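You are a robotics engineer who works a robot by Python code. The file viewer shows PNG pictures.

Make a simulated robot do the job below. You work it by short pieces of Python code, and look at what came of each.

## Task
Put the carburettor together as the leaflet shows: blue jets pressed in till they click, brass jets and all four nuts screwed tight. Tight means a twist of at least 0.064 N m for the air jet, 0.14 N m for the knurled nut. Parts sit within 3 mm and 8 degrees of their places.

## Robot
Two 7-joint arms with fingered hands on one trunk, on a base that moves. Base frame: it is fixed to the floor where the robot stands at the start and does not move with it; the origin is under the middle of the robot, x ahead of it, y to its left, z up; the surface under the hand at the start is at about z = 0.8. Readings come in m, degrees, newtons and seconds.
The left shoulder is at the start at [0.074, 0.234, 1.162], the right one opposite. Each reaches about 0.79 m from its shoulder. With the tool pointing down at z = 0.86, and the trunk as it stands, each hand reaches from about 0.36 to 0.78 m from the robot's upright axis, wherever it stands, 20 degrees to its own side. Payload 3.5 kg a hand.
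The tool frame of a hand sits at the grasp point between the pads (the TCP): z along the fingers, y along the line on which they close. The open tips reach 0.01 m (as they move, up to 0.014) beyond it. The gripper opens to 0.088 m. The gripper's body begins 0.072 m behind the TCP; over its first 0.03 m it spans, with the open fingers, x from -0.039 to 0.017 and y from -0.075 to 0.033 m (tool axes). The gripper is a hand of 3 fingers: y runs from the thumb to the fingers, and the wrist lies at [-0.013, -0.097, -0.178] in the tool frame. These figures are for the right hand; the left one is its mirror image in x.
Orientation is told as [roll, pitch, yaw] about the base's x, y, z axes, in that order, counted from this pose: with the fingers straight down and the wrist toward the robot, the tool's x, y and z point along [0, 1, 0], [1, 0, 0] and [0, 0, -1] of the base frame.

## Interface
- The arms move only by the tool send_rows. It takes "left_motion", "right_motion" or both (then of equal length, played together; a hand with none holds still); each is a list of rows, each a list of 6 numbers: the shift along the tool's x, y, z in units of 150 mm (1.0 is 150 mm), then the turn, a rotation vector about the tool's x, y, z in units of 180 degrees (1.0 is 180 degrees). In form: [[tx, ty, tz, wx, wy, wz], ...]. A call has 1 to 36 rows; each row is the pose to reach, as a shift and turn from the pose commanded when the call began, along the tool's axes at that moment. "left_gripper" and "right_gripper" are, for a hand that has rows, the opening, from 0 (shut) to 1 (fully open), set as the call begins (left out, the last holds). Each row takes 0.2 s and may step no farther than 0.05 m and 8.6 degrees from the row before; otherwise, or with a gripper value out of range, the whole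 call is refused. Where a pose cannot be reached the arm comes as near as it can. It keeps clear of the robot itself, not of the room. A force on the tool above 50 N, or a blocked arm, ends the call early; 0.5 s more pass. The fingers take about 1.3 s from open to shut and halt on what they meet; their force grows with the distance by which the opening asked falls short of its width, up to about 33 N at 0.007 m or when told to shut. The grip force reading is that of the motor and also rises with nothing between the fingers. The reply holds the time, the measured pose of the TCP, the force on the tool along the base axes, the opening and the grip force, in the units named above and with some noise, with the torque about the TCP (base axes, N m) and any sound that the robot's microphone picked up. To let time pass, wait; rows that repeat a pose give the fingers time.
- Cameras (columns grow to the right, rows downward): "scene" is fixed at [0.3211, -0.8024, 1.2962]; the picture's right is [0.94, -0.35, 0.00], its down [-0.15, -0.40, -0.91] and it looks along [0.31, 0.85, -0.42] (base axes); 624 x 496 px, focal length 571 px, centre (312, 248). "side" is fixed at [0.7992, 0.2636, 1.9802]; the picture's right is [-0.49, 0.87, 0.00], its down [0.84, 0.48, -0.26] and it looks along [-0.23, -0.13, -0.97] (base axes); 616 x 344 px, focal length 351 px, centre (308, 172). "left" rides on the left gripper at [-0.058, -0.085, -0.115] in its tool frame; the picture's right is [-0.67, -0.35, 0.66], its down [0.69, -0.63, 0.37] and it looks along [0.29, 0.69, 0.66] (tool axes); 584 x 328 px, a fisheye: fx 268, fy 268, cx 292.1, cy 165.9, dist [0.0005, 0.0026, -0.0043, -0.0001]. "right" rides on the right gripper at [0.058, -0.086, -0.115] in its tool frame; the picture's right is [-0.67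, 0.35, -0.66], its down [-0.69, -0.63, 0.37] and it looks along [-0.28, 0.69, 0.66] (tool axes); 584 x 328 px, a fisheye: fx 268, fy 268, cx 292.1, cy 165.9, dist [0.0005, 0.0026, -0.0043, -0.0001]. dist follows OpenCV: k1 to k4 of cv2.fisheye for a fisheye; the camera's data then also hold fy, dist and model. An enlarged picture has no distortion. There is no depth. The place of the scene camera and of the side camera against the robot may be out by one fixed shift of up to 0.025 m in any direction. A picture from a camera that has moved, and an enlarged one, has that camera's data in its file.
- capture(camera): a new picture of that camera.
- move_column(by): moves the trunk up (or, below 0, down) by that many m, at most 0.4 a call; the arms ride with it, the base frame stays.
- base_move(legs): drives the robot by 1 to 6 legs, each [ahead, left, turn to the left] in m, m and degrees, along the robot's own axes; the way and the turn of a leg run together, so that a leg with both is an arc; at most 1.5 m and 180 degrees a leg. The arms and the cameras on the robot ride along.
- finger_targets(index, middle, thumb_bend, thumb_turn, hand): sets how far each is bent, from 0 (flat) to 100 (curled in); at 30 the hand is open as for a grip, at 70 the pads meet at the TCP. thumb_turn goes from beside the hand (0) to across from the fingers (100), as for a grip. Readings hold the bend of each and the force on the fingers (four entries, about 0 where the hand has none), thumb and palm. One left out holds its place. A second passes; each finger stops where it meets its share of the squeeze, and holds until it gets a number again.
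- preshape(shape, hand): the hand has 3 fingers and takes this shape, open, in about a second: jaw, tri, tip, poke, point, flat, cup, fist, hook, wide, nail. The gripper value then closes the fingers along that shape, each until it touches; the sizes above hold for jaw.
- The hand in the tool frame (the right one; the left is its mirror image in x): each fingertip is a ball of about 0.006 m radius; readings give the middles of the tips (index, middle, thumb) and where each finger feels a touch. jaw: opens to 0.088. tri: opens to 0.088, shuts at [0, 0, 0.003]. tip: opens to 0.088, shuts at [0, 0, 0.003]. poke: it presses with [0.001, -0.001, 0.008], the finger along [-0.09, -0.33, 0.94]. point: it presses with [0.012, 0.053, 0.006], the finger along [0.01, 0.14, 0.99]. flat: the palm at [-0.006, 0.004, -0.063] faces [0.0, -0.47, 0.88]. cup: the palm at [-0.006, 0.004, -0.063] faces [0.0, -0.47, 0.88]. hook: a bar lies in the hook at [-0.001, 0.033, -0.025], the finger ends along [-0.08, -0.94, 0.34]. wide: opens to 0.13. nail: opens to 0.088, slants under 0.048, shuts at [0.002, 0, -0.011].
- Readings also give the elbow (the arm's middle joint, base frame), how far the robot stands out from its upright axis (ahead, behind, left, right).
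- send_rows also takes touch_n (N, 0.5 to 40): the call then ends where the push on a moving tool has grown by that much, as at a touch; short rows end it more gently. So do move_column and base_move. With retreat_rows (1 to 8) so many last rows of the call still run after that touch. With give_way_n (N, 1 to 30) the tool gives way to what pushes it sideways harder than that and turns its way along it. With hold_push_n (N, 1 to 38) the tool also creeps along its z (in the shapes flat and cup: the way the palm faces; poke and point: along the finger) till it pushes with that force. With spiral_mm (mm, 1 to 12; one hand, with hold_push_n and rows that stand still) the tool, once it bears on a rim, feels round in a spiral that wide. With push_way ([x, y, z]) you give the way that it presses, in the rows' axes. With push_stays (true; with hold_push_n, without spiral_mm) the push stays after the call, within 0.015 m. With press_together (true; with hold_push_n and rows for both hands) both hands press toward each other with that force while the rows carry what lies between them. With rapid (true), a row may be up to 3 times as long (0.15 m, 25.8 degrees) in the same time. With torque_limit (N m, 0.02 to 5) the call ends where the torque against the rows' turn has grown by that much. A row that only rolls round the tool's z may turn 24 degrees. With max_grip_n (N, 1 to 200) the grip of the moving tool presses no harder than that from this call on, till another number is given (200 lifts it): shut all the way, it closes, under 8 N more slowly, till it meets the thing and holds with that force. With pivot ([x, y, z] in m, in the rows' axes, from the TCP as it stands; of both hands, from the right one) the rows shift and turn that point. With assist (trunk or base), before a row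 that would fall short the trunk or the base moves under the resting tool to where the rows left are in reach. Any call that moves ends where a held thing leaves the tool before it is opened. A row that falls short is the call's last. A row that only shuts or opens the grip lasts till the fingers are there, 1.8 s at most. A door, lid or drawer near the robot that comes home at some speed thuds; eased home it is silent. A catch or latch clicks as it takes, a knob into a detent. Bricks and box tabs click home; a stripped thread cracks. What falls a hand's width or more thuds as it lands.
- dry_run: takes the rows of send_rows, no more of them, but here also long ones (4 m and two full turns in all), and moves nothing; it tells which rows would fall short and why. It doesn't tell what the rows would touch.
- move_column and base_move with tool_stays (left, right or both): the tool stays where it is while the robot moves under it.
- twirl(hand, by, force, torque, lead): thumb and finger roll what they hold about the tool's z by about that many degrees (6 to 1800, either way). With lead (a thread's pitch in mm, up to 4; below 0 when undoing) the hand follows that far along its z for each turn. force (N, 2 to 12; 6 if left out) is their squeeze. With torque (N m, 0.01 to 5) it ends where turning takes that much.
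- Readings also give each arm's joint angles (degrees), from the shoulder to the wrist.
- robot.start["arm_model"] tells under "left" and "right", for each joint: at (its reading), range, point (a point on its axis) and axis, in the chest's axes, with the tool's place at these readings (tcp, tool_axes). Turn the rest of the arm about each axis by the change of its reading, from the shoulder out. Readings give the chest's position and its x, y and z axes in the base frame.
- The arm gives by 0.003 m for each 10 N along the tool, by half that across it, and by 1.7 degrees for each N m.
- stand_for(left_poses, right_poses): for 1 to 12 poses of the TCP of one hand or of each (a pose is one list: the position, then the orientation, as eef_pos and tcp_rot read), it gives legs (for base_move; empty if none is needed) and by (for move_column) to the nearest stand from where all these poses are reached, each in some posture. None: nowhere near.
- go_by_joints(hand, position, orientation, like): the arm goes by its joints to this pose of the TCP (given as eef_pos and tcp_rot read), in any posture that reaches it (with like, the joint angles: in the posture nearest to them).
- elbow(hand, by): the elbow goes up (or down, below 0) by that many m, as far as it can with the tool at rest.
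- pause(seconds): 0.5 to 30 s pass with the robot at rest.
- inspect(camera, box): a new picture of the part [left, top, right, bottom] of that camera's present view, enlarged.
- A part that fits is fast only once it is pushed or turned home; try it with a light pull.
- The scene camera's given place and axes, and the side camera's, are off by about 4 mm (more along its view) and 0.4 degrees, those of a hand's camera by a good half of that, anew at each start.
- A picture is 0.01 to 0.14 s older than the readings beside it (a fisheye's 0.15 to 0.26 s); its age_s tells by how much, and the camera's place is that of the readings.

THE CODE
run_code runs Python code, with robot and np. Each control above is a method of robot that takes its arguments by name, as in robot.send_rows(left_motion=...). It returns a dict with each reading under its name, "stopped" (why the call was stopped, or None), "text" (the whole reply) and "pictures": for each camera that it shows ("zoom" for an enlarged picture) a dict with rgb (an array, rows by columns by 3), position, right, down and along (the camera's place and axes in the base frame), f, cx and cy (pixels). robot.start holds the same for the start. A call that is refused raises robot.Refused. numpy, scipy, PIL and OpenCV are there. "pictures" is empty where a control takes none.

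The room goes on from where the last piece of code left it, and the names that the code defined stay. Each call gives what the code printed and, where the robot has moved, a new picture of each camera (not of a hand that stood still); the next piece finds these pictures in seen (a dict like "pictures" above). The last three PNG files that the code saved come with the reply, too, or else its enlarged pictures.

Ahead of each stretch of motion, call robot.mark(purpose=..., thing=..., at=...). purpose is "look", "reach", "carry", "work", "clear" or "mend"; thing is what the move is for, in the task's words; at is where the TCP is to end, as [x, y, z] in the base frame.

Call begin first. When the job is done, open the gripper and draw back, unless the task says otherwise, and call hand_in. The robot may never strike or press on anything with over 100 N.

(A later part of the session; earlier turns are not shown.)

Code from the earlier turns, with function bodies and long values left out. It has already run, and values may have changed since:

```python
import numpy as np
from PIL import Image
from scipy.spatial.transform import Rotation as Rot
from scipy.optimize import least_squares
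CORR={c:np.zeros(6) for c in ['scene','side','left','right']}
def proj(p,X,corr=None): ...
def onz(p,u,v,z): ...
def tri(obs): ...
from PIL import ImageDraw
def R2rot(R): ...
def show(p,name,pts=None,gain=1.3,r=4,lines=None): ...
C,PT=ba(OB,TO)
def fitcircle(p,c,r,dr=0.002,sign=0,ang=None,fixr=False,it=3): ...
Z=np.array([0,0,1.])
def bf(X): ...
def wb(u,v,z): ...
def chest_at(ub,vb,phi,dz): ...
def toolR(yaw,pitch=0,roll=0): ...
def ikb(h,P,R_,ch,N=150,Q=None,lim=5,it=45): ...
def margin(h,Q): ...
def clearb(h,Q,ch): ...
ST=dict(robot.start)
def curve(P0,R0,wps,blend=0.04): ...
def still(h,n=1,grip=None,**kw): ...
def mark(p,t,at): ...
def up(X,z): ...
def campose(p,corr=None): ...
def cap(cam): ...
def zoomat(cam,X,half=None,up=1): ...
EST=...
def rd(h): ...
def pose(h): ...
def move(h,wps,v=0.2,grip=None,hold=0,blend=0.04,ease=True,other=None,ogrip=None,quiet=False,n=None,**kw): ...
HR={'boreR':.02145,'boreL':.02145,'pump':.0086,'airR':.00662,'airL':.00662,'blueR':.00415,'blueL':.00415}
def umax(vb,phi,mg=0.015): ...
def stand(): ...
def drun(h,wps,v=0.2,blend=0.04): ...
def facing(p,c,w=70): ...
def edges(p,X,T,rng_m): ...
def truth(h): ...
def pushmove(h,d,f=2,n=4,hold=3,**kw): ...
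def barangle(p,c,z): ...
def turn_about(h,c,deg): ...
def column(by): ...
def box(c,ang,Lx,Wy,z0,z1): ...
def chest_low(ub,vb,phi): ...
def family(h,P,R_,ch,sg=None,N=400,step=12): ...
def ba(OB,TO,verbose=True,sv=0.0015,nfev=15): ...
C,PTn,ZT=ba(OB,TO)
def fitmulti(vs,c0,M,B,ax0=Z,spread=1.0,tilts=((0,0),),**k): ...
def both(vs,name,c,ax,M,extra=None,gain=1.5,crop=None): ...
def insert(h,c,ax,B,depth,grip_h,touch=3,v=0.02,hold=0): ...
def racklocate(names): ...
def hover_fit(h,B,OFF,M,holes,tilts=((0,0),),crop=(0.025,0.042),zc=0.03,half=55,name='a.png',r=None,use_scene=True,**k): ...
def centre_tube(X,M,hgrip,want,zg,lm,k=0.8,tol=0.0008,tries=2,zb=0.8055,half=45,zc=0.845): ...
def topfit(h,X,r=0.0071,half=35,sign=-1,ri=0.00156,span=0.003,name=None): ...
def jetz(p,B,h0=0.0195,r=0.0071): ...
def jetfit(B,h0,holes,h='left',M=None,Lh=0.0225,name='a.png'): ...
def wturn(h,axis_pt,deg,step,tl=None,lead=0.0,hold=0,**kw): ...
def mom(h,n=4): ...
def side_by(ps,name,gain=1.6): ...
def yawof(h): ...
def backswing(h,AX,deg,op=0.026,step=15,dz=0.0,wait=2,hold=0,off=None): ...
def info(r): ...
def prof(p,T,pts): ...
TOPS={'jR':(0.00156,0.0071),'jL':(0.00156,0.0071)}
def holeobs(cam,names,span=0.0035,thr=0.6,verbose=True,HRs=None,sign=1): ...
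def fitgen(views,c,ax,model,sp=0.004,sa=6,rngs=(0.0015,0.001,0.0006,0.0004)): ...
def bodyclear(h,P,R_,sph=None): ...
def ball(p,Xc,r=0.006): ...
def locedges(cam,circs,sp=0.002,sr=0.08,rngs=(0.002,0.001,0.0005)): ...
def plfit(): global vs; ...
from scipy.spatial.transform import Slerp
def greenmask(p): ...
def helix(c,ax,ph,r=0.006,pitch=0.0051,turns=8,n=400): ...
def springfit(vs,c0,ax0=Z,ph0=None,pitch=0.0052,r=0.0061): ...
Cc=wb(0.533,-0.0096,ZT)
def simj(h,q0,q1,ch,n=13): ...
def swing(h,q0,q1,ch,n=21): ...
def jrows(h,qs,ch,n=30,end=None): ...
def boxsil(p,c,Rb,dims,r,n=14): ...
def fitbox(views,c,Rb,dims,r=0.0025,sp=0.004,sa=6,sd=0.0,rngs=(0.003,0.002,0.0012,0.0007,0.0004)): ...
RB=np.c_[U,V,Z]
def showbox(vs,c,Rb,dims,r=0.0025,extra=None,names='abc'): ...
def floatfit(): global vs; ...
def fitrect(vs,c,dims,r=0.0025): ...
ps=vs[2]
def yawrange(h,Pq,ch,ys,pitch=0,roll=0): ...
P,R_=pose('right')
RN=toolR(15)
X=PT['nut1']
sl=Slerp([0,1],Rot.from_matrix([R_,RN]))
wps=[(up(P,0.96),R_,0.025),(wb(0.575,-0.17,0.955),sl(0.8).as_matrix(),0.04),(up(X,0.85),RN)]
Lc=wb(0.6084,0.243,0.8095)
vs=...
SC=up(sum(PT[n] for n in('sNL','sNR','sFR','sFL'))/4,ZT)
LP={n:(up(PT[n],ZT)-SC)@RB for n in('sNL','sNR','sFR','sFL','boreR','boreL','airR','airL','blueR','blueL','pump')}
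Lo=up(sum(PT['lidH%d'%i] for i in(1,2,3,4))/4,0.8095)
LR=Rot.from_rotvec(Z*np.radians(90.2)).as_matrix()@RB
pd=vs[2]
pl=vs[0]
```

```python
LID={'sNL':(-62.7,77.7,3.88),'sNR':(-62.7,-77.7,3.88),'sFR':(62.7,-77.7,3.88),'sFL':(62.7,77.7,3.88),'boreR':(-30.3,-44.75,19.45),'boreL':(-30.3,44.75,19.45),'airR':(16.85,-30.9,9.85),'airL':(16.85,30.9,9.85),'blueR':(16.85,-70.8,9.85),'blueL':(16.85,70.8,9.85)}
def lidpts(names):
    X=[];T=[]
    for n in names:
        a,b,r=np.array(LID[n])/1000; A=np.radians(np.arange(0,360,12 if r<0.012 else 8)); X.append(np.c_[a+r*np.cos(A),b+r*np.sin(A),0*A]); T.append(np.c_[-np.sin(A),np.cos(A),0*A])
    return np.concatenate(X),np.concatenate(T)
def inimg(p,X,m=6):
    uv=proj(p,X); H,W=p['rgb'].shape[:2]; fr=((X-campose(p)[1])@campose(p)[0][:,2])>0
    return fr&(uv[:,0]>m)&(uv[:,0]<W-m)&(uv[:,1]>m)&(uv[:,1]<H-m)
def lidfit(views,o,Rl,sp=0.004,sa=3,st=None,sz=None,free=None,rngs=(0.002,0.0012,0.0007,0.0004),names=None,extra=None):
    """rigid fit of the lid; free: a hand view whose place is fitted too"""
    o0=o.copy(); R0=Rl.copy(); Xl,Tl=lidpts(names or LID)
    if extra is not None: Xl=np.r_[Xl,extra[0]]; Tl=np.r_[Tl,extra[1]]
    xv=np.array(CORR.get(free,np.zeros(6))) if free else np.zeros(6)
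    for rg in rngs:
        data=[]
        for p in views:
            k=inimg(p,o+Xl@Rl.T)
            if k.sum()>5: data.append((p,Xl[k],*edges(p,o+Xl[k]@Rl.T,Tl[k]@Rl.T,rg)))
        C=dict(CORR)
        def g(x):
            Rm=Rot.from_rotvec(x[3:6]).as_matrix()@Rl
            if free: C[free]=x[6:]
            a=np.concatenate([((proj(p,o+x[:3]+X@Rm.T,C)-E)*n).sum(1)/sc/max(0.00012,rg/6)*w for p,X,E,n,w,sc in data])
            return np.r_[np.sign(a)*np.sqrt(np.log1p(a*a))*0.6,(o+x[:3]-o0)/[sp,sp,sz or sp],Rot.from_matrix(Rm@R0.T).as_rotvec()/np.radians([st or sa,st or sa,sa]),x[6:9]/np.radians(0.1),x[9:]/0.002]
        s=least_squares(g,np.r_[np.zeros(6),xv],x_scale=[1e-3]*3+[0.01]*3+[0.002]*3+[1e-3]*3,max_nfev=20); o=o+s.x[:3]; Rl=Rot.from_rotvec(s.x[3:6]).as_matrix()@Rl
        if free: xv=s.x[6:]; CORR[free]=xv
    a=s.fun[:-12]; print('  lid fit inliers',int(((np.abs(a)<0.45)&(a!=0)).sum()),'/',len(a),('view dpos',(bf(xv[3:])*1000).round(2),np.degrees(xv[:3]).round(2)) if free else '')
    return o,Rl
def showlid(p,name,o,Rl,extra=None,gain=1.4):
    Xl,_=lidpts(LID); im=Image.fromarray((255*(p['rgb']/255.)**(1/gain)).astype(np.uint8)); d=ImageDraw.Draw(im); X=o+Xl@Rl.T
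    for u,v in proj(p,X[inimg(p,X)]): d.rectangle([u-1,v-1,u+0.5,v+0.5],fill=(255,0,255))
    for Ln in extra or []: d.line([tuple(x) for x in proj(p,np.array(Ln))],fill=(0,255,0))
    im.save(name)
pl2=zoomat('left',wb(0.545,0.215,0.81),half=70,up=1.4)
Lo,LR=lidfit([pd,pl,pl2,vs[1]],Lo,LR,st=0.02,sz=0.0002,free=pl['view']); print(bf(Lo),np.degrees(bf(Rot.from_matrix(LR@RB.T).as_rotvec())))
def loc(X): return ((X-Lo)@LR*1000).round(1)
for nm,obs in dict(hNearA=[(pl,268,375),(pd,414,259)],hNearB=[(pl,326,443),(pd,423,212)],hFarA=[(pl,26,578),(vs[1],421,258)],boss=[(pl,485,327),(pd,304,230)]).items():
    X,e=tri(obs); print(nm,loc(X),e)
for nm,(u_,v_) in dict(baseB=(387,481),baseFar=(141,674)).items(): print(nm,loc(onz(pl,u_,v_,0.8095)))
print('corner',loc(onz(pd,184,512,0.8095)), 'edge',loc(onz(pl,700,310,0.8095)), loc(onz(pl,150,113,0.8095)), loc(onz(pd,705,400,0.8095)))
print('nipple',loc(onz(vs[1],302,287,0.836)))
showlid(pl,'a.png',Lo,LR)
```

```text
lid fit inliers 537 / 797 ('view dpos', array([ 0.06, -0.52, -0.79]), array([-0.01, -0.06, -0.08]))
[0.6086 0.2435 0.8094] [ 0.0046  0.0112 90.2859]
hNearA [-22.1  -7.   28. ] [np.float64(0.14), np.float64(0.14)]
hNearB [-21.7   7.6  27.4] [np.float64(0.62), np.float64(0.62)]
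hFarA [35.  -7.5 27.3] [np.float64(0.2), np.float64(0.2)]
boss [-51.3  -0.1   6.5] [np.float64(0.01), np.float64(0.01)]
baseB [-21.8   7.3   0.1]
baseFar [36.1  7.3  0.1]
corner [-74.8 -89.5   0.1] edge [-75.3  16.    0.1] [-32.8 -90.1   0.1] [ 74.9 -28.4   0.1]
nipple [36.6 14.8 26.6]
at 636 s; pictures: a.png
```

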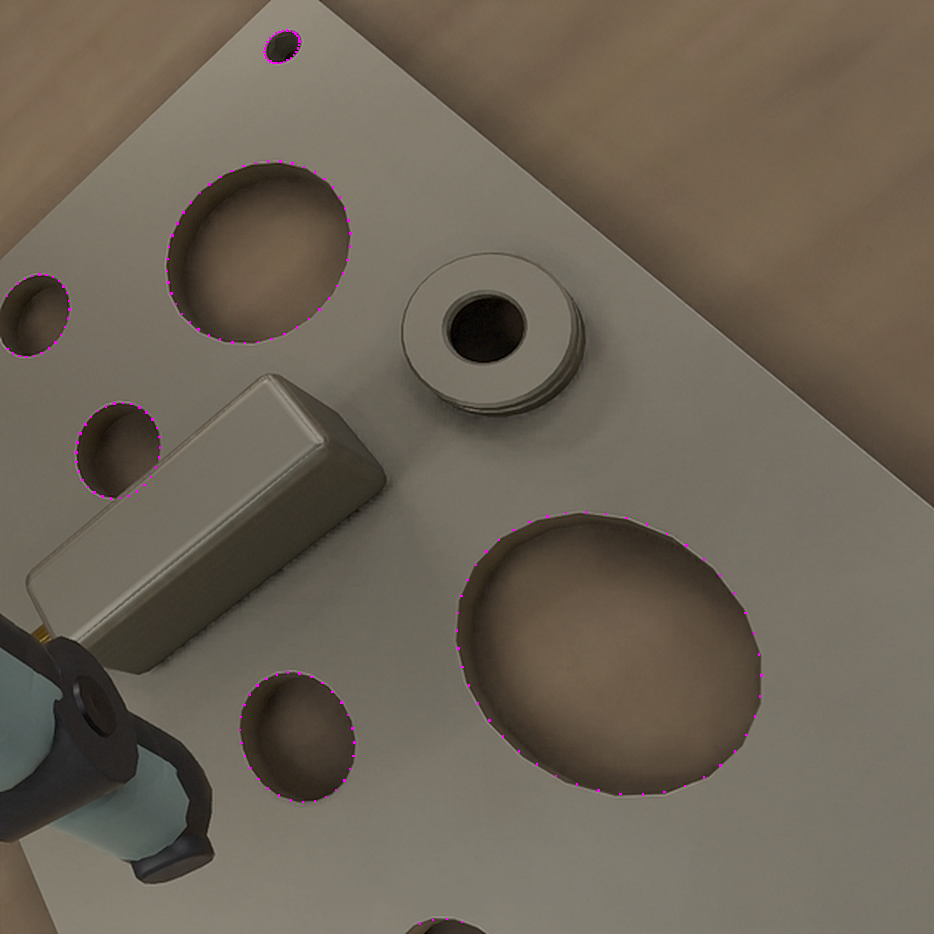

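```python
RL=toolR(0.29); G=Lo+LR@np.array([0.0015,0,0.0185])-RL@np.array([0,-0.0005,0])
P=truth('left'); EST['left']=(P,pose('left')[1])
mark('reach','lid',G)
r=move('left',[(up(G,0.86),RL,0.01),(G,RL)],v=0.08,grip=0.034,hold=2)
def lidviews(o,Rl,h='left'):
    return [zoomat(h,o+Rl@np.array([-0.045,0.055,0]),half=75,up=1.4),zoomat(h,o+Rl@np.array([-0.04,-0.05,0]),half=60,up=1.4)]
lv=lidviews(Lo,LR)
o_,R_=lidfit(lv,Lo,LR,sp=0.00002,sa=0.005,free=lv[0]['view']); P=truth('left'); print('TCP in lid',loc(P),ST['left_fingertips'])
showlid(lv[0],'a.png',Lo,LR); showlid(lv[1],'b.png',Lo,LR)
```

```text
> left_mean force: [-0.13, 0.3, 0.24]
  > stops so far: 1
L t=638.1 est [0.6091 0.245  0.8279] rd-est [-0.2  3.4 -1.3] [-0.5 -0.2 -0.2] F [-0.8, -0.2, 0.3] M [-0.02, 0.0, 0.02] open 0.0345 gf 0.0 ff [0.0, 0.0, 0.0, 0.1, 0.1, 0.1] q [ 74  42 -73  79  63 -67  83] elz 1.07
  lid fit inliers 155 / 191 ('view dpos', array([-0.12,  1.  ,  0.4 ]), array([ 0.04, -0.07,  0.17]))
TCP in lid [ 2.5 -0.4 18.9] [[-0.0054, 0.023, 0.003], [0.0086, 0.0225, 0.0026], [0.0004, -0.0241, 0.002]]
at 638 s; pictures: scene, left, side, a.png, b.png
```

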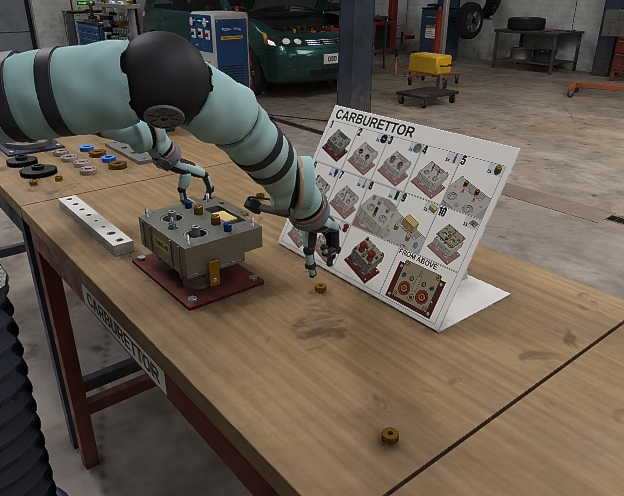

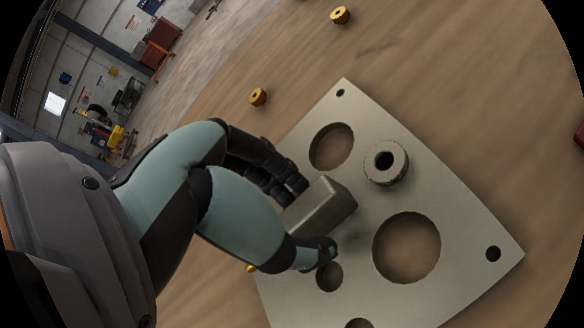

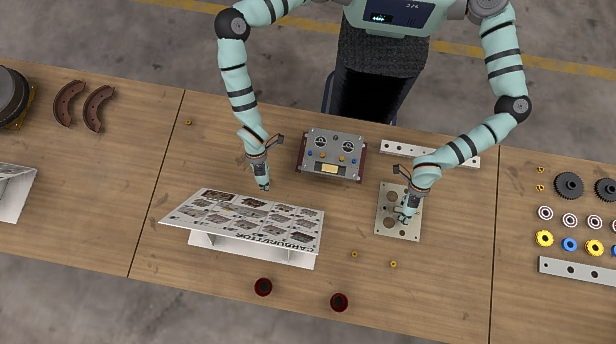

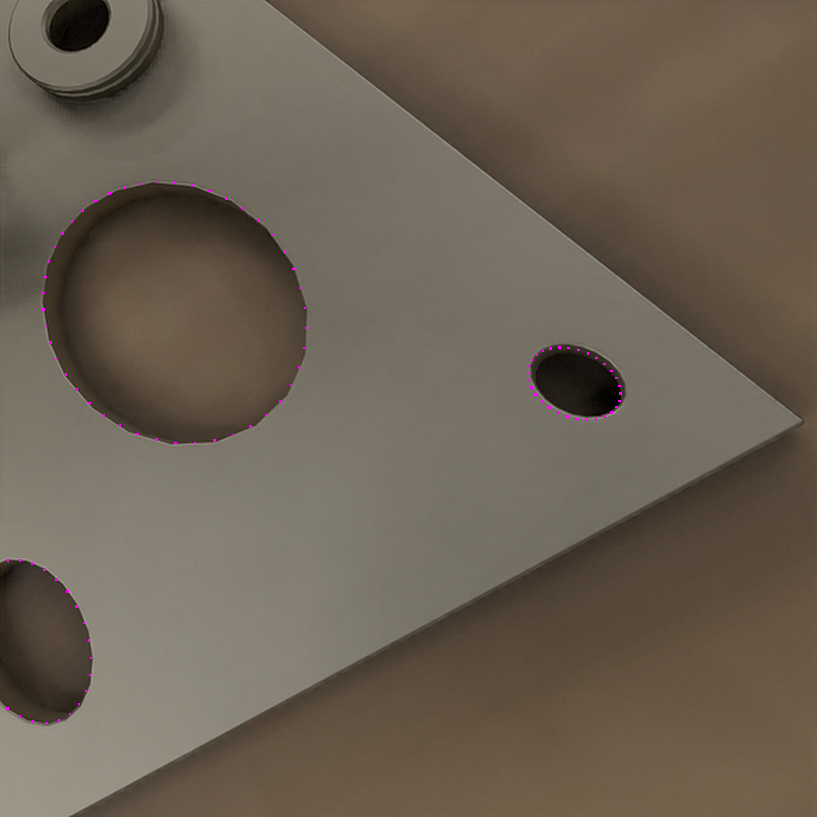

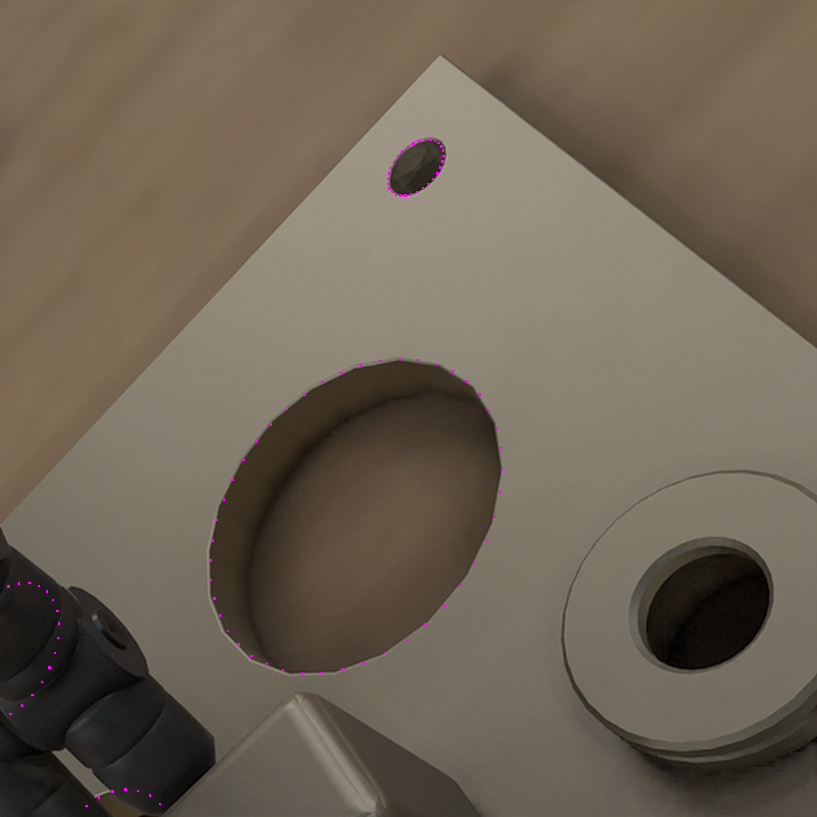

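```python
import inspect as _i
print(rd('left'))
print(ST.keys())
```

```text
(array([0.4947, 0.4333, 0.8266]), array([[-0.3272,  0.9449,  0.0029],
       [ 0.9449,  0.3272, -0.0082],
       [-0.0087,  0.    , -1.    ]]))
dict_keys(['stopped', 'text', 'time', 'left_eef_pos', 'left_tcp_rot', 'left_contact_force', 'left_moment', 'left_opening', 'left_gripper_force', 'left_shape', 'left_bend', 'left_finger forces', 'left_fingertips', 'left_joint angles', 'left_elbow', 'right_eef_pos', 'right_tcp_rot', 'right_contact_force', 'right_moment', 'right_opening', 'right_gripper_force', 'right_shape', 'right_bend', 'right_finger forces', 'right_fingertips', 'right_joint angles', 'right_elbow', 'trunk travel left (down, up)', 'robot x, y, heading', 'stands out', 'chest position', 'chest axes', 'pictures', 'arm_model', "right joints allow a turn about the tool's z of", 'left_mean force', 'right_mean force', 'right_touch', 'cut short', 'stopped in row 4 (right hand)', 'stopped in row 5 (right hand)', 'the right forearm leant on something, up to 19 N', 'stops so far', 'stopped in row 16 (right hand)', "left joints allow a turn about the tool's z of", 'left_touch', 'stopped in row 5 (left hand)', 'stopped in row 11 (left hand)', 'fingers rolled', 'strokes', 'stopped in row 15 (left hand)', 'stopped in row 10 (left hand)', 'stopped in row 13 (left hand)', 'heard', 'stopped in row 6 (left hand)', 'stopped in row 9 (left hand)', 'stopped in row 8 (left hand)'])
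at 638 s; pictures: none, as the robot has not moved
```

```python
print(LID if len(str(LID))<1500 else type(LID))
print(PT.keys()); print(HR); print(TOPS)
p=robot.capture(camera='left')['pictures']['left']; Image.fromarray(p['rgb']).resize((1168,656)).save('a.png')
p=robot.capture(camera='scene')['pictures']['scene']; Image.fromarray(p['rgb']).resize((1248,992)).save('b.png')
p=robot.capture(camera='side')['pictures']['side']; Image.fromarray(p['rgb']).resize((1232,688)).save('c.png')
```

```text
{'sNL': (-62.7, 77.7, 3.88), 'sNR': (-62.7, -77.7, 3.88), 'sFR': (62.7, -77.7, 3.88), 'sFL': (62.7, 77.7, 3.88), 'boreR': (-30.3, -44.75, 19.45), 'boreL': (-30.3, 44.75, 19.45), 'airR': (16.85, -30.9, 9.85), 'airL': (16.85, 30.9, 9.85), 'blueR': (16.85, -70.8, 9.85), 'blueL': (16.85, 70.8, 9.85)}
dict_keys(['cNL', 'cNR', 'cFR', 'cFL', 'pump', 'blueL', 'airL', 'airR', 'blueR', 'boreR', 'boreL', 'venAt', 'venBt', 'nut1', 'nut2', 'ch1', 'nut3', 'nut4', 'lfTL', 'lfTR', 'lfBR', 'lfBL', 'rkNR', 'lidH1', 'lidH2', 'tubeL', 'tubeR', 'air2', 'air1', 'blue2', 'blue1', 'plunger', 'spring', 'sNL', 'sNR', 'sFR', 'sFL', 'ch2', 'float', 'ch1b', 'lidH3', 'lidH4', 'rp', 'jR', 'jL', 'bR', 'bL', 'rs', 'rb2'])
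{'boreR': 0.02145, 'boreL': 0.02145, 'pump': 0.0086, 'airR': 0.00662, 'airL': 0.00662, 'blueR': 0.00415, 'blueL': 0.00415}
{'jR': (0.00156, 0.0071), 'jL': (0.00156, 0.0071), 'bR': (0.00156, 0.00626), 'bL': (0.00156, 0.00626)}
at 638 s; pictures: a.png, b.png, c.png
```

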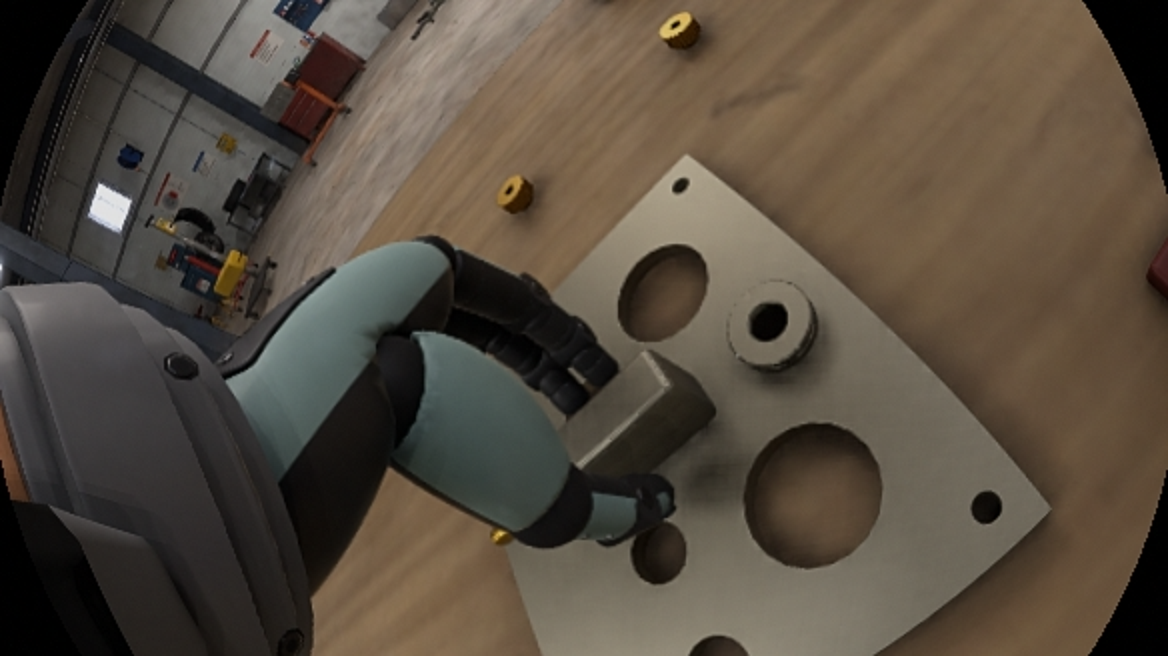

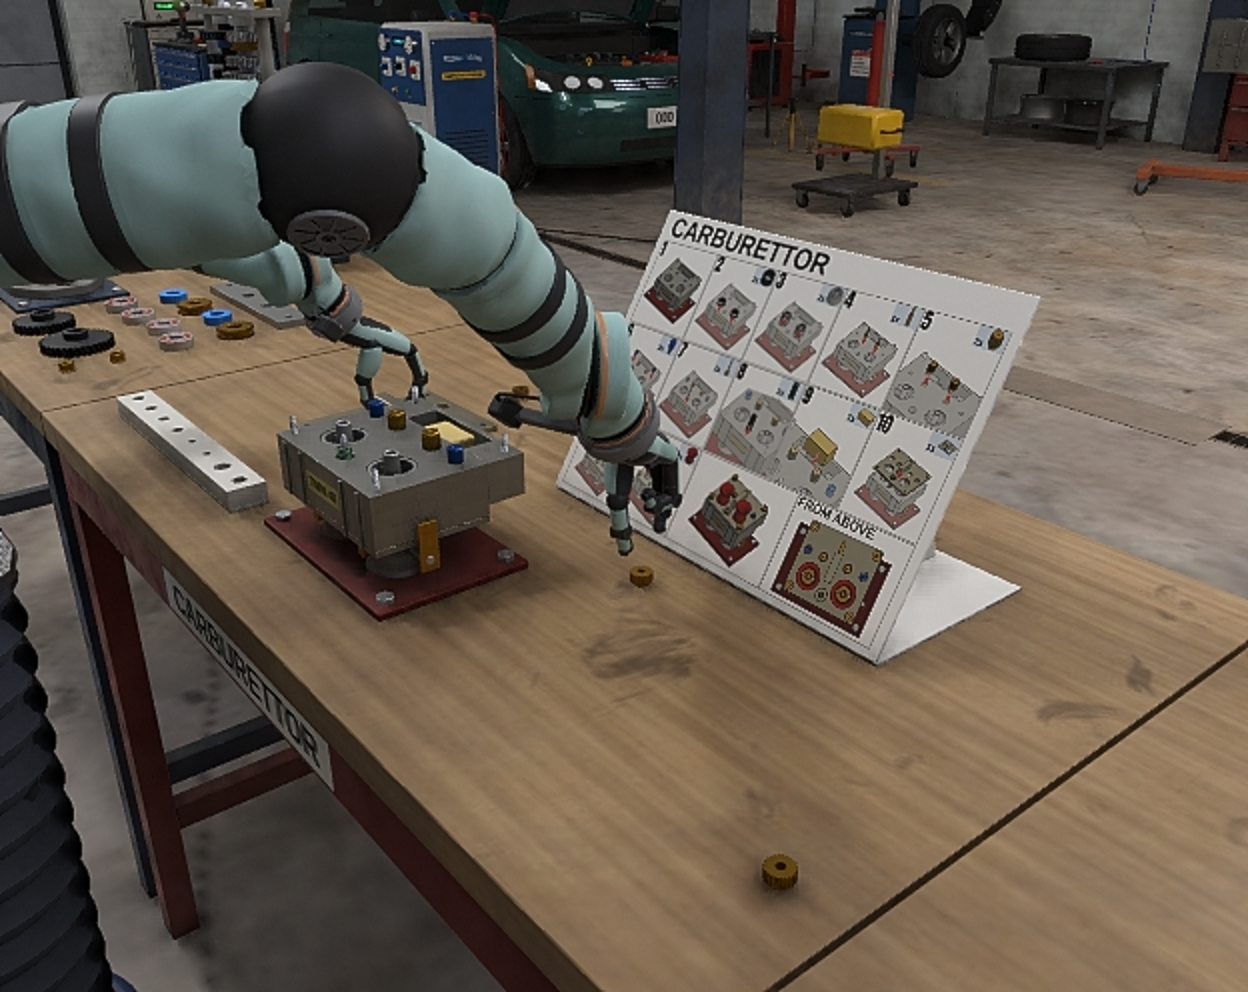

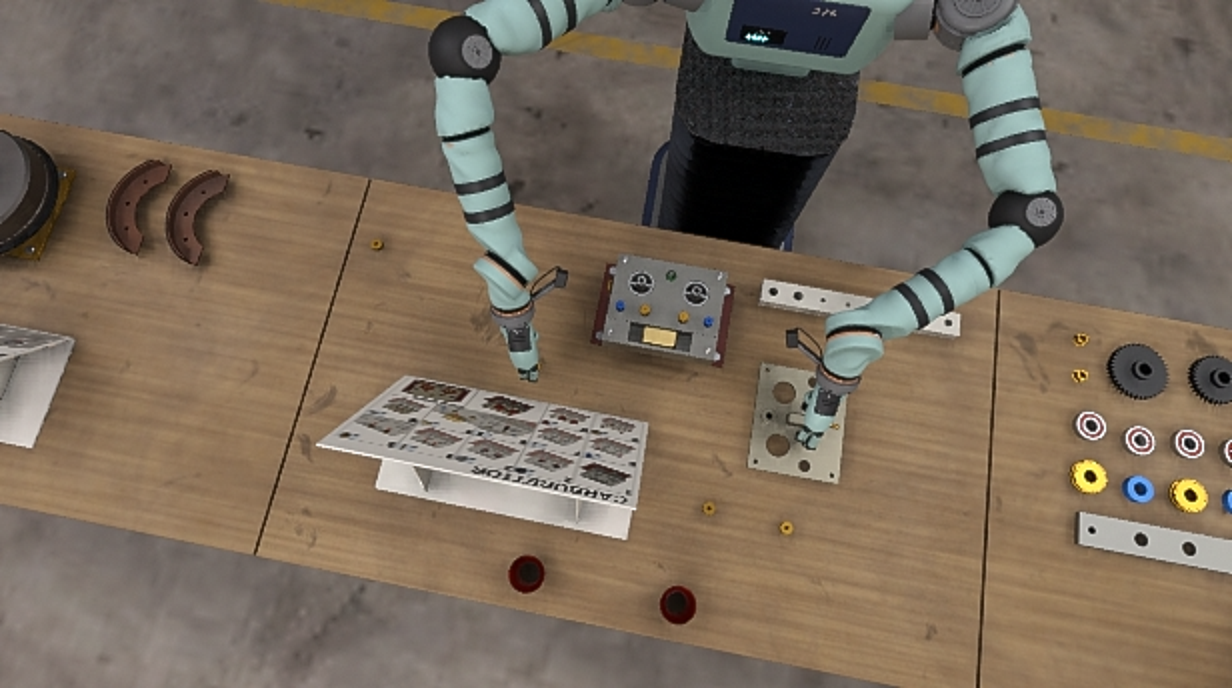

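```python
EST['left']=(truth('left'),RL)
P,R_=pose('left'); print(bf(P), loc(P))
mark('reach','lid',P)
r=still('left',1,grip=0.0,max_grip_n=24)
print(ST['left_fingertips'],ST.get('left_touch'))
vs=lidviews(Lo,LR); v=('left',round(ST['time'],2))
o1,R1=lidfit(vs,Lo,LR,sp=0.0003,sa=0.5,free=v)
print((bf(o1-Lo)*1000).round(2),np.degrees(Rot.from_matrix(R1@LR.T).as_rotvec()).round(2))
showlid(vs[0],'a.png',o1,R1)
```

```text
[0.609  0.246  0.8283] [ 2.5 -0.4 18.9]
  > left_mean force: [0.19, 0.32, -0.09]
  > left_touch: [[-0.0093, 0.008, 0.003], [0.0104, 0.0078, 0.0037], [-0.0007, -0.0102, 0.0017]]
  > stops so far: 1
L t=640.5 est [0.609  0.246  0.8283] rd-est [-0.9  0.6 -2.1] [-0.5 -0.2 -0.1] F [0.2, -0.3, -2.1] M [0.02, -0.02, 0.04] open 0.0114 gf 24.0 ff [14.7, 8.6, 0.0, 0.1, 23.5, 0.0] q [ 74  42 -73  80  62 -67  84] elz 1.07
[[-0.0092, 0.0112, 0.0028], [0.0091, 0.0102, 0.0031], [-0.0011, -0.0127, 0.0024]] [[-0.0093, 0.008, 0.003], [0.0104, 0.0078, 0.0037], [-0.0007, -0.0102, 0.0017]]
  lid fit inliers 160 / 189 ('view dpos', array([ 0.51,  1.07, -0.62]), array([-0.01, -0.01, -0.02]))
[-0.01 -0.02  0.01] [ 0.22  0.27 -0.4 ]
at 641 s; pictures: scene, left, side, a.png
```

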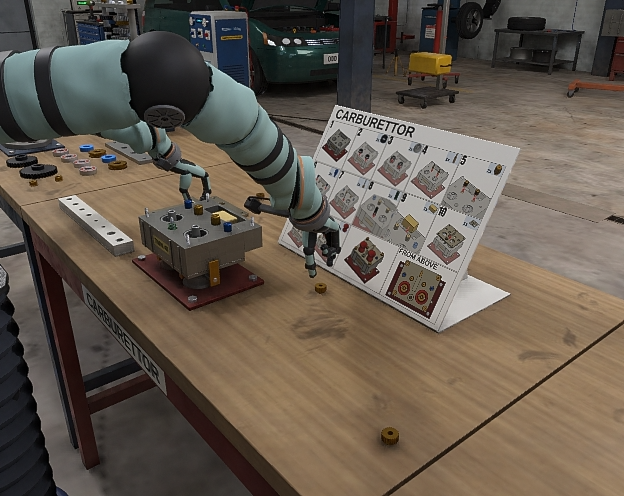

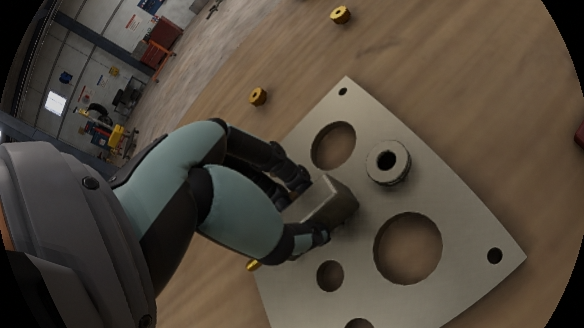

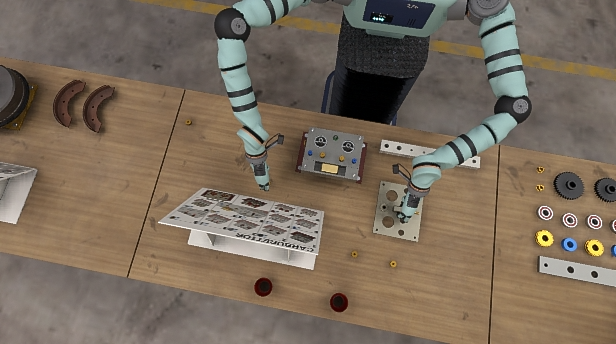

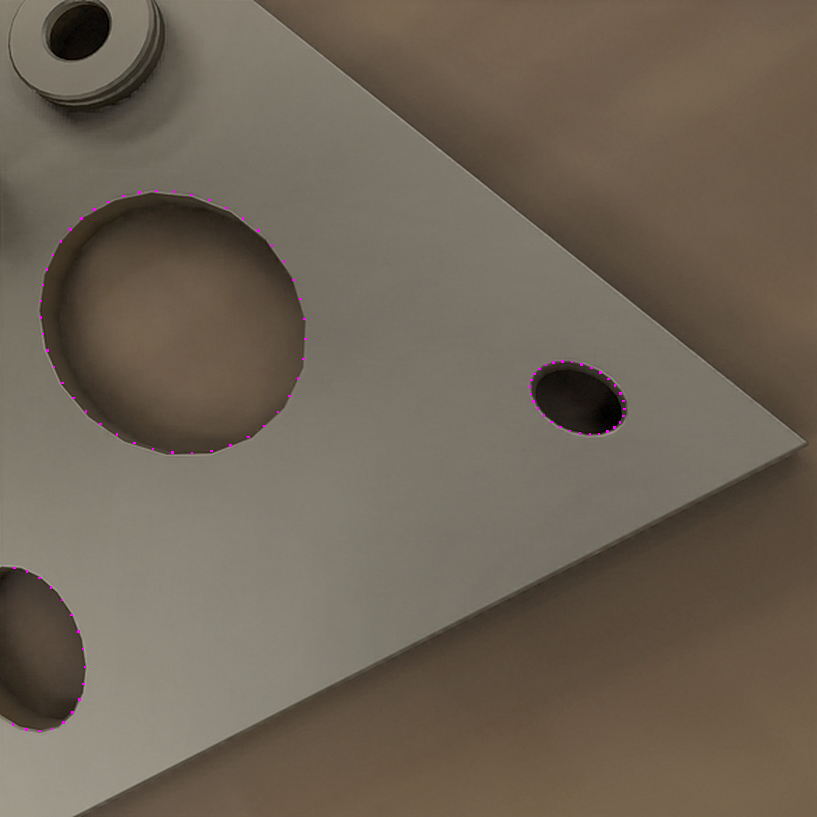

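```python
P=truth('left'); EST['left']=(P,RL)
LOFF=RL.T@(o1-P); LRT=RL.T@R1
def handfor(o,Rl): 
    Rh=Rl@LRT.T; return o-Rh@LOFF,Rh
Ph,Rh=handfor(SC+[0,0,0.006+0.058],RB)
print(bf(Ph),R2rot(Rh))
Rm=Slerp([0,1],Rot.from_matrix([RL,Rh]))([0.25]).as_matrix()[0]
wps=[(P+[0,0,0.04],RL,0.02),(up(P+(Ph-P)*0.2,Ph[2]),Rm,0.06),(Ph,Rh)]
drun('left',wps,v=0.16)
# lid corners' clearance over the body along the way
pts,sl,s=curve(*pose('left'),wps,0.04); RR=sl(np.clip(pts[:,3],0,len(wps))).as_matrix()
G=np.array([[a,b,-0.006] for a in np.linspace(-.075,.075,7) for b in np.linspace(-.09,.09,7)])
mn=9
for p_,r_ in zip(pts[:,:3],RR):
    X=np.array([bf(x) for x in p_+r_@LOFF+G@(r_@LRT).T]); k=(X[:,0]>0.38)&(X[:,0]<0.575)&(X[:,1]<0.105)&(X[:,1]>-0.12)
    if k.any(): mn=min(mn,X[k,2].min())
print('lowest over body',mn)
```

```text
[ 0.4831 -0.0105  0.9838] [ -0.296   -0.191  -70.5723]
20 rows: every row is in reach
leaflet clearance 0.17 at [0.542 0.11  0.984] part 0 wrist-shoulder 0.454 0.509
lowest over body 0.9499267137492744
at 641 s; pictures: scene, side
```

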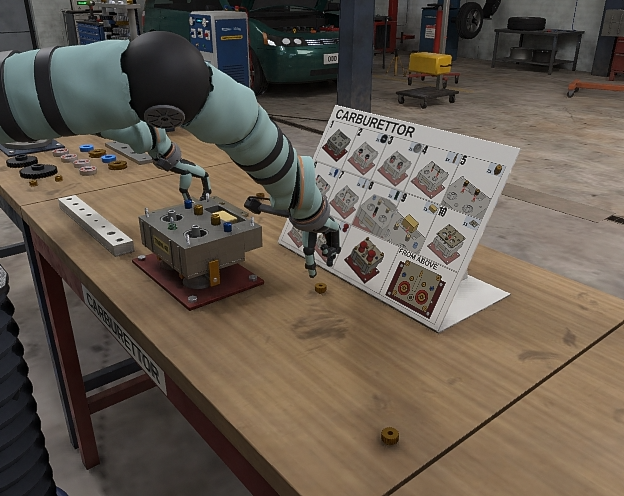

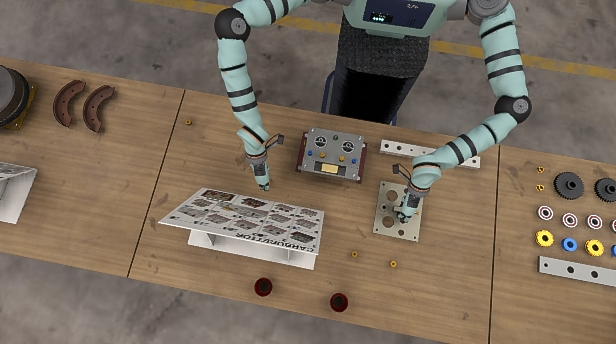

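```python
mark('carry','lid',Ph)
r=move('left',wps,v=0.15,hold=2)
P,R_=pose('left'); oe=P+R_@LOFF; Re=R_@LRT
vs=lidviews(oe,Re)
Image.fromarray(vs[0]['rgb']).save('a.png')
ps=zoomat('scene',SC+[0,0,0.03],half=90,up=1.2); showlid(ps,'b.png',oe,Re)
showlid(vs[0],'a.png',oe,Re)
```

```text
> left_mean force: [0.11, -0.05, -5.65]
  > left_touch: [[-0.0048, 0.0086, 0.0033], [0.0086, 0.0051, 0.0019], [-0.0012, -0.0099, 0.0025]]
  > stops so far: 1
L t=645.9 est [ 0.4831 -0.0105  0.9838] rd-est [0.  0.5 0.4] [-0.2 -0.2  0.1] F [-0.4, -0.5, -6.7] M [-0.03, 0.0, -0.02] open 0.01 gf 24.0 ff [15.0, 6.2, 0.0, 0.0, 21.0, 0.0] q [ 88  21 -58  73 116 -78  -4] elz 1.12
at 646 s; pictures: scene, left, side, b.png, a.png
```

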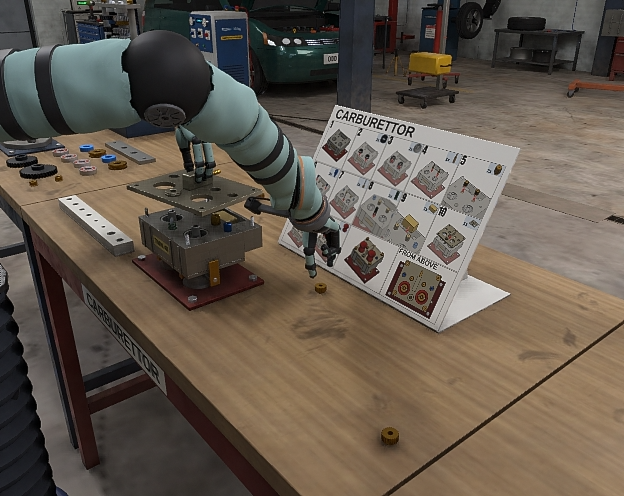

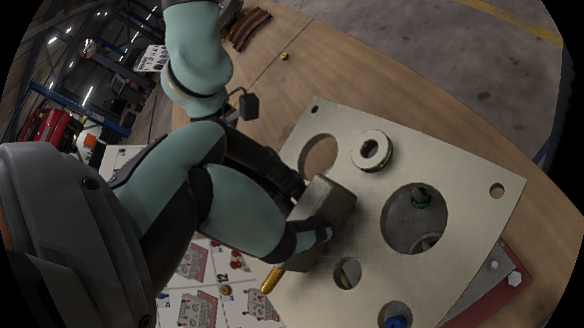

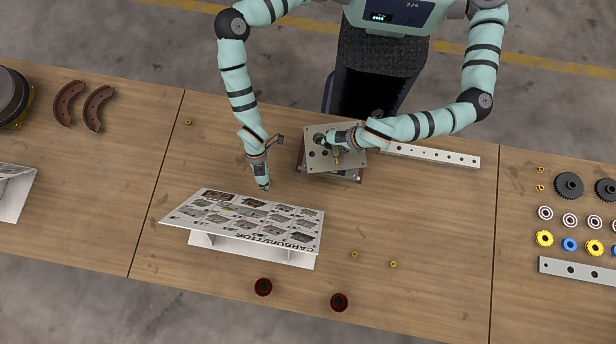

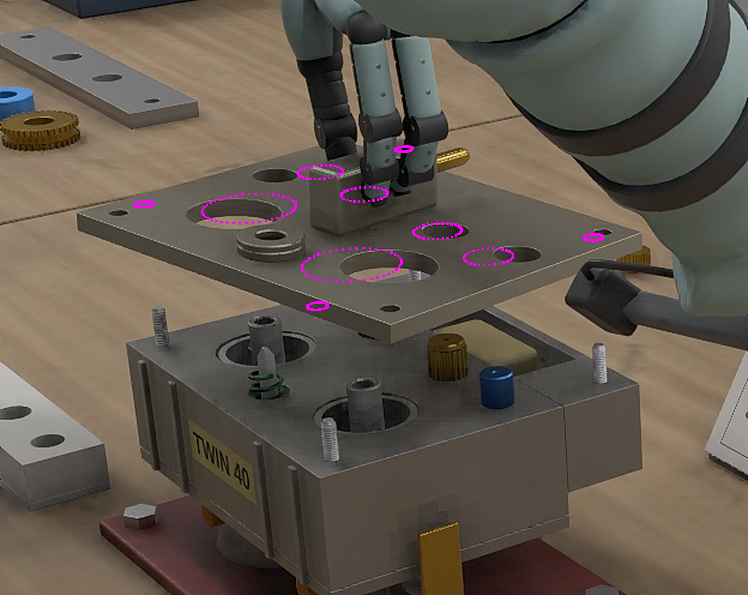

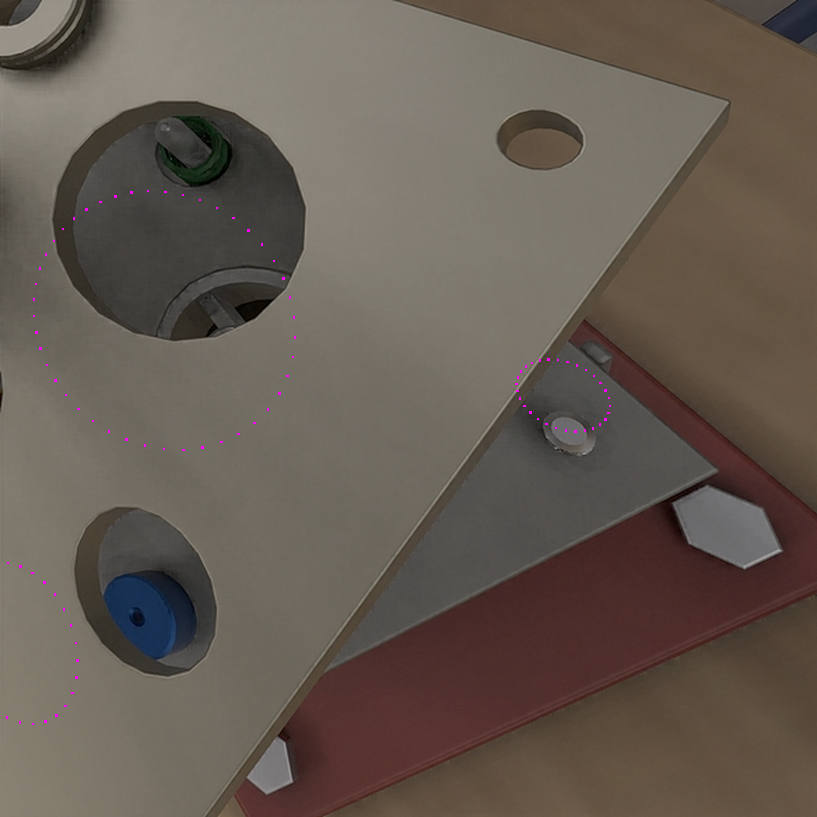

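```python
print(ST['left_fingertips'],ST['left_bend'])
# scene picks (b.png px): stud holes NL, NR, FR and bores
pk={'sNL':(118,213),'sNR':(391,308),'sFR':(601,232),'boreL':(236,212),'boreR':(389,266),'blueR':(517,254),'blueL':(276,175)}
hk={'sNL':(541,140),'boreL':(180,219),'blueL':(146,590)}
def pnp(obs,o,Rl):
    def g(x):
        Rm=Rot.from_rotvec(x[3:]).as_matrix()@Rl; out=[]
        for p,d,w in obs:
            for n,px in d.items():
                X=o+x[:3]+Rm@np.r_[np.array(LID[n][:2])/1000,0]
                out+=list((np.array(proj(p,X[None])[0])-px)*w)
        return np.array(out)
    s=least_squares(g,np.zeros(6)); print('res',np.abs(s.fun).max().round(1))
    return o+s.x[:3],Rot.from_rotvec(s.x[3:]).as_matrix()@Rl
o2,R2=pnp([(ps,pk,1),(vs[0],hk,0.3)],oe,Re)
print(bf(o2-SC)*1000,np.degrees(Rot.from_matrix(RB.T@R2).as_rotvec()))
v=('left',round(ST['time'],2))
vs=lidviews(o2,R2)
o2,R2=lidfit(vs+[ps],o2,R2,sp=0.004,sa=3,free=v)
print(bf(o2-SC)*1000,np.degrees(Rot.from_matrix(RB.T@R2).as_rotvec()))
showlid(ps,'b.png',o2,R2); showlid(vs[0],'a.png',o2,R2); showlid(vs[1],'c.png',o2,R2)
```

```text
[[-0.0046, 0.0116, 0.0032], [0.0091, 0.0097, 0.0012], [-0.0031, -0.0136, 0.0025]] [65.0, 68.0, 63.0, 99.0]
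res 4.0
[-0.7753  0.832  63.1147] [ 2.5707  2.971  16.4966]
  lid fit inliers 270 / 515 ('view dpos', array([ 0.91,  3.32, -0.02]), array([ 0.01, -0.04,  0.47]))
[ 1.041   4.2984 61.7148] [ 2.8528  2.9356 17.0148]
at 646 s; pictures: b.png, a.png, c.png
```

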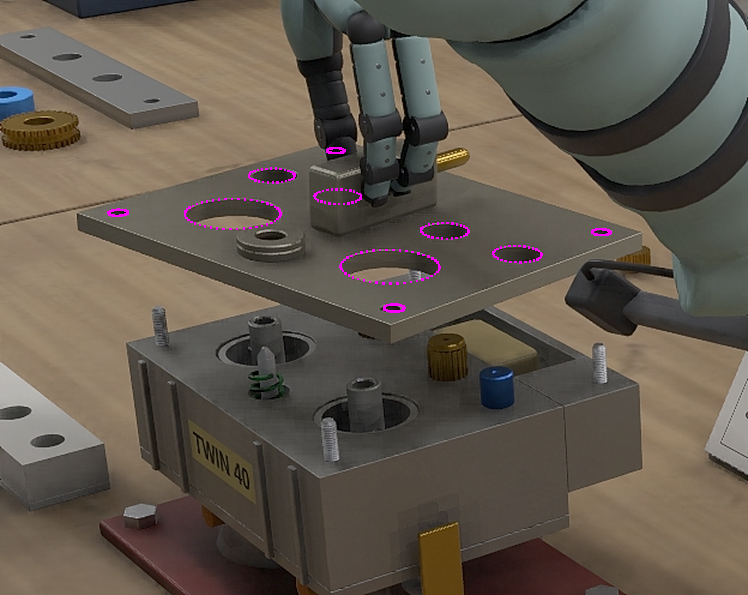

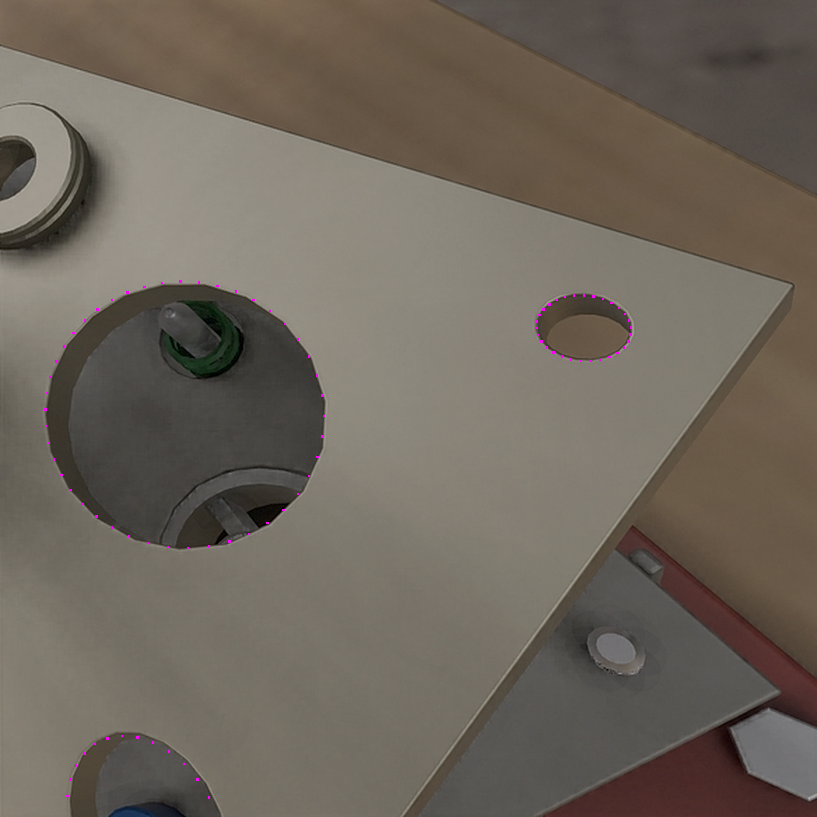

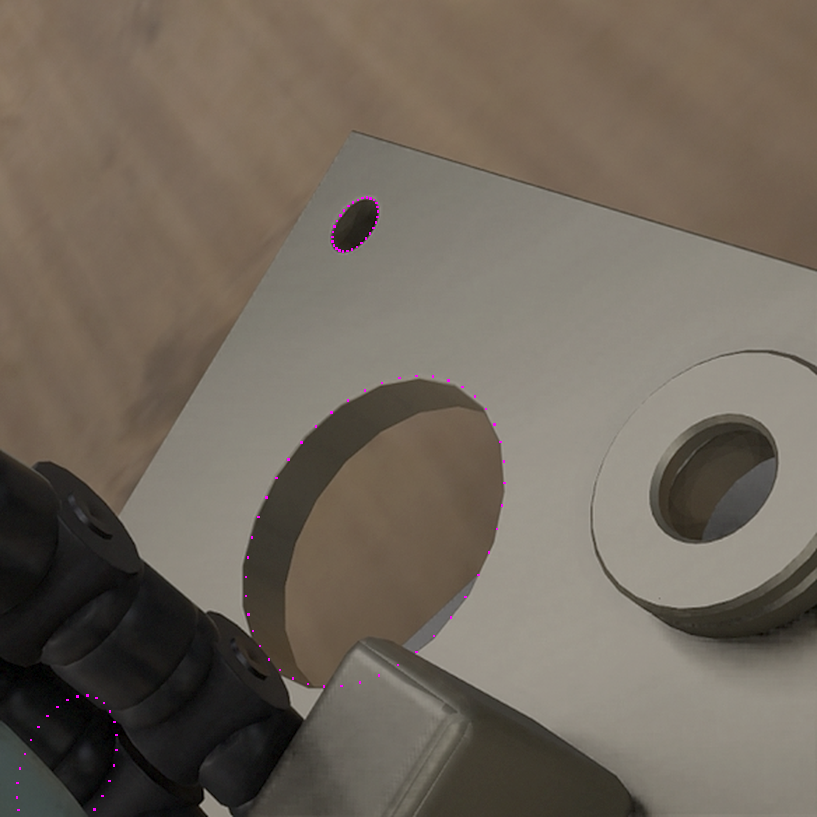

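```python
P=truth('left'); R_=pose('left')[1]
print('tips in lid frame',((P+np.array(ST['left_fingertips'])@R_.T-o2)@R2*1000).round(1))
o2b=o2-wb(0.001,0.002,0)   # between the two fits
Pn=pose('left')[0]; dP=(P-Pn); EST['left']=(Pn+dP-wb(0.001,0.002,0),R_)
LOFF=R_.T@(o2-P); LRT=R_.T@R2
Ph,Rh=handfor(SC+[0,0,0.006+0.032],RB); print(bf(Ph),R2rot(Rh))
drun('left',[(Ph,Rh)],v=0.03)
```

```text
tips in lid frame [[ -5.6 -11.6  17.8]
 [  8.  -13.5  20.5]
 [  3.   12.1  17.5]]
[ 0.4814 -0.0113  0.9602] [  3.003   -2.5906 -87.6744]
19 rows: every row is in reach
leaflet clearance 0.205 at [ 0.481 -0.011  0.96 ] part 1 wrist-shoulder 0.51 0.527
at 646 s; pictures: scene, side
```

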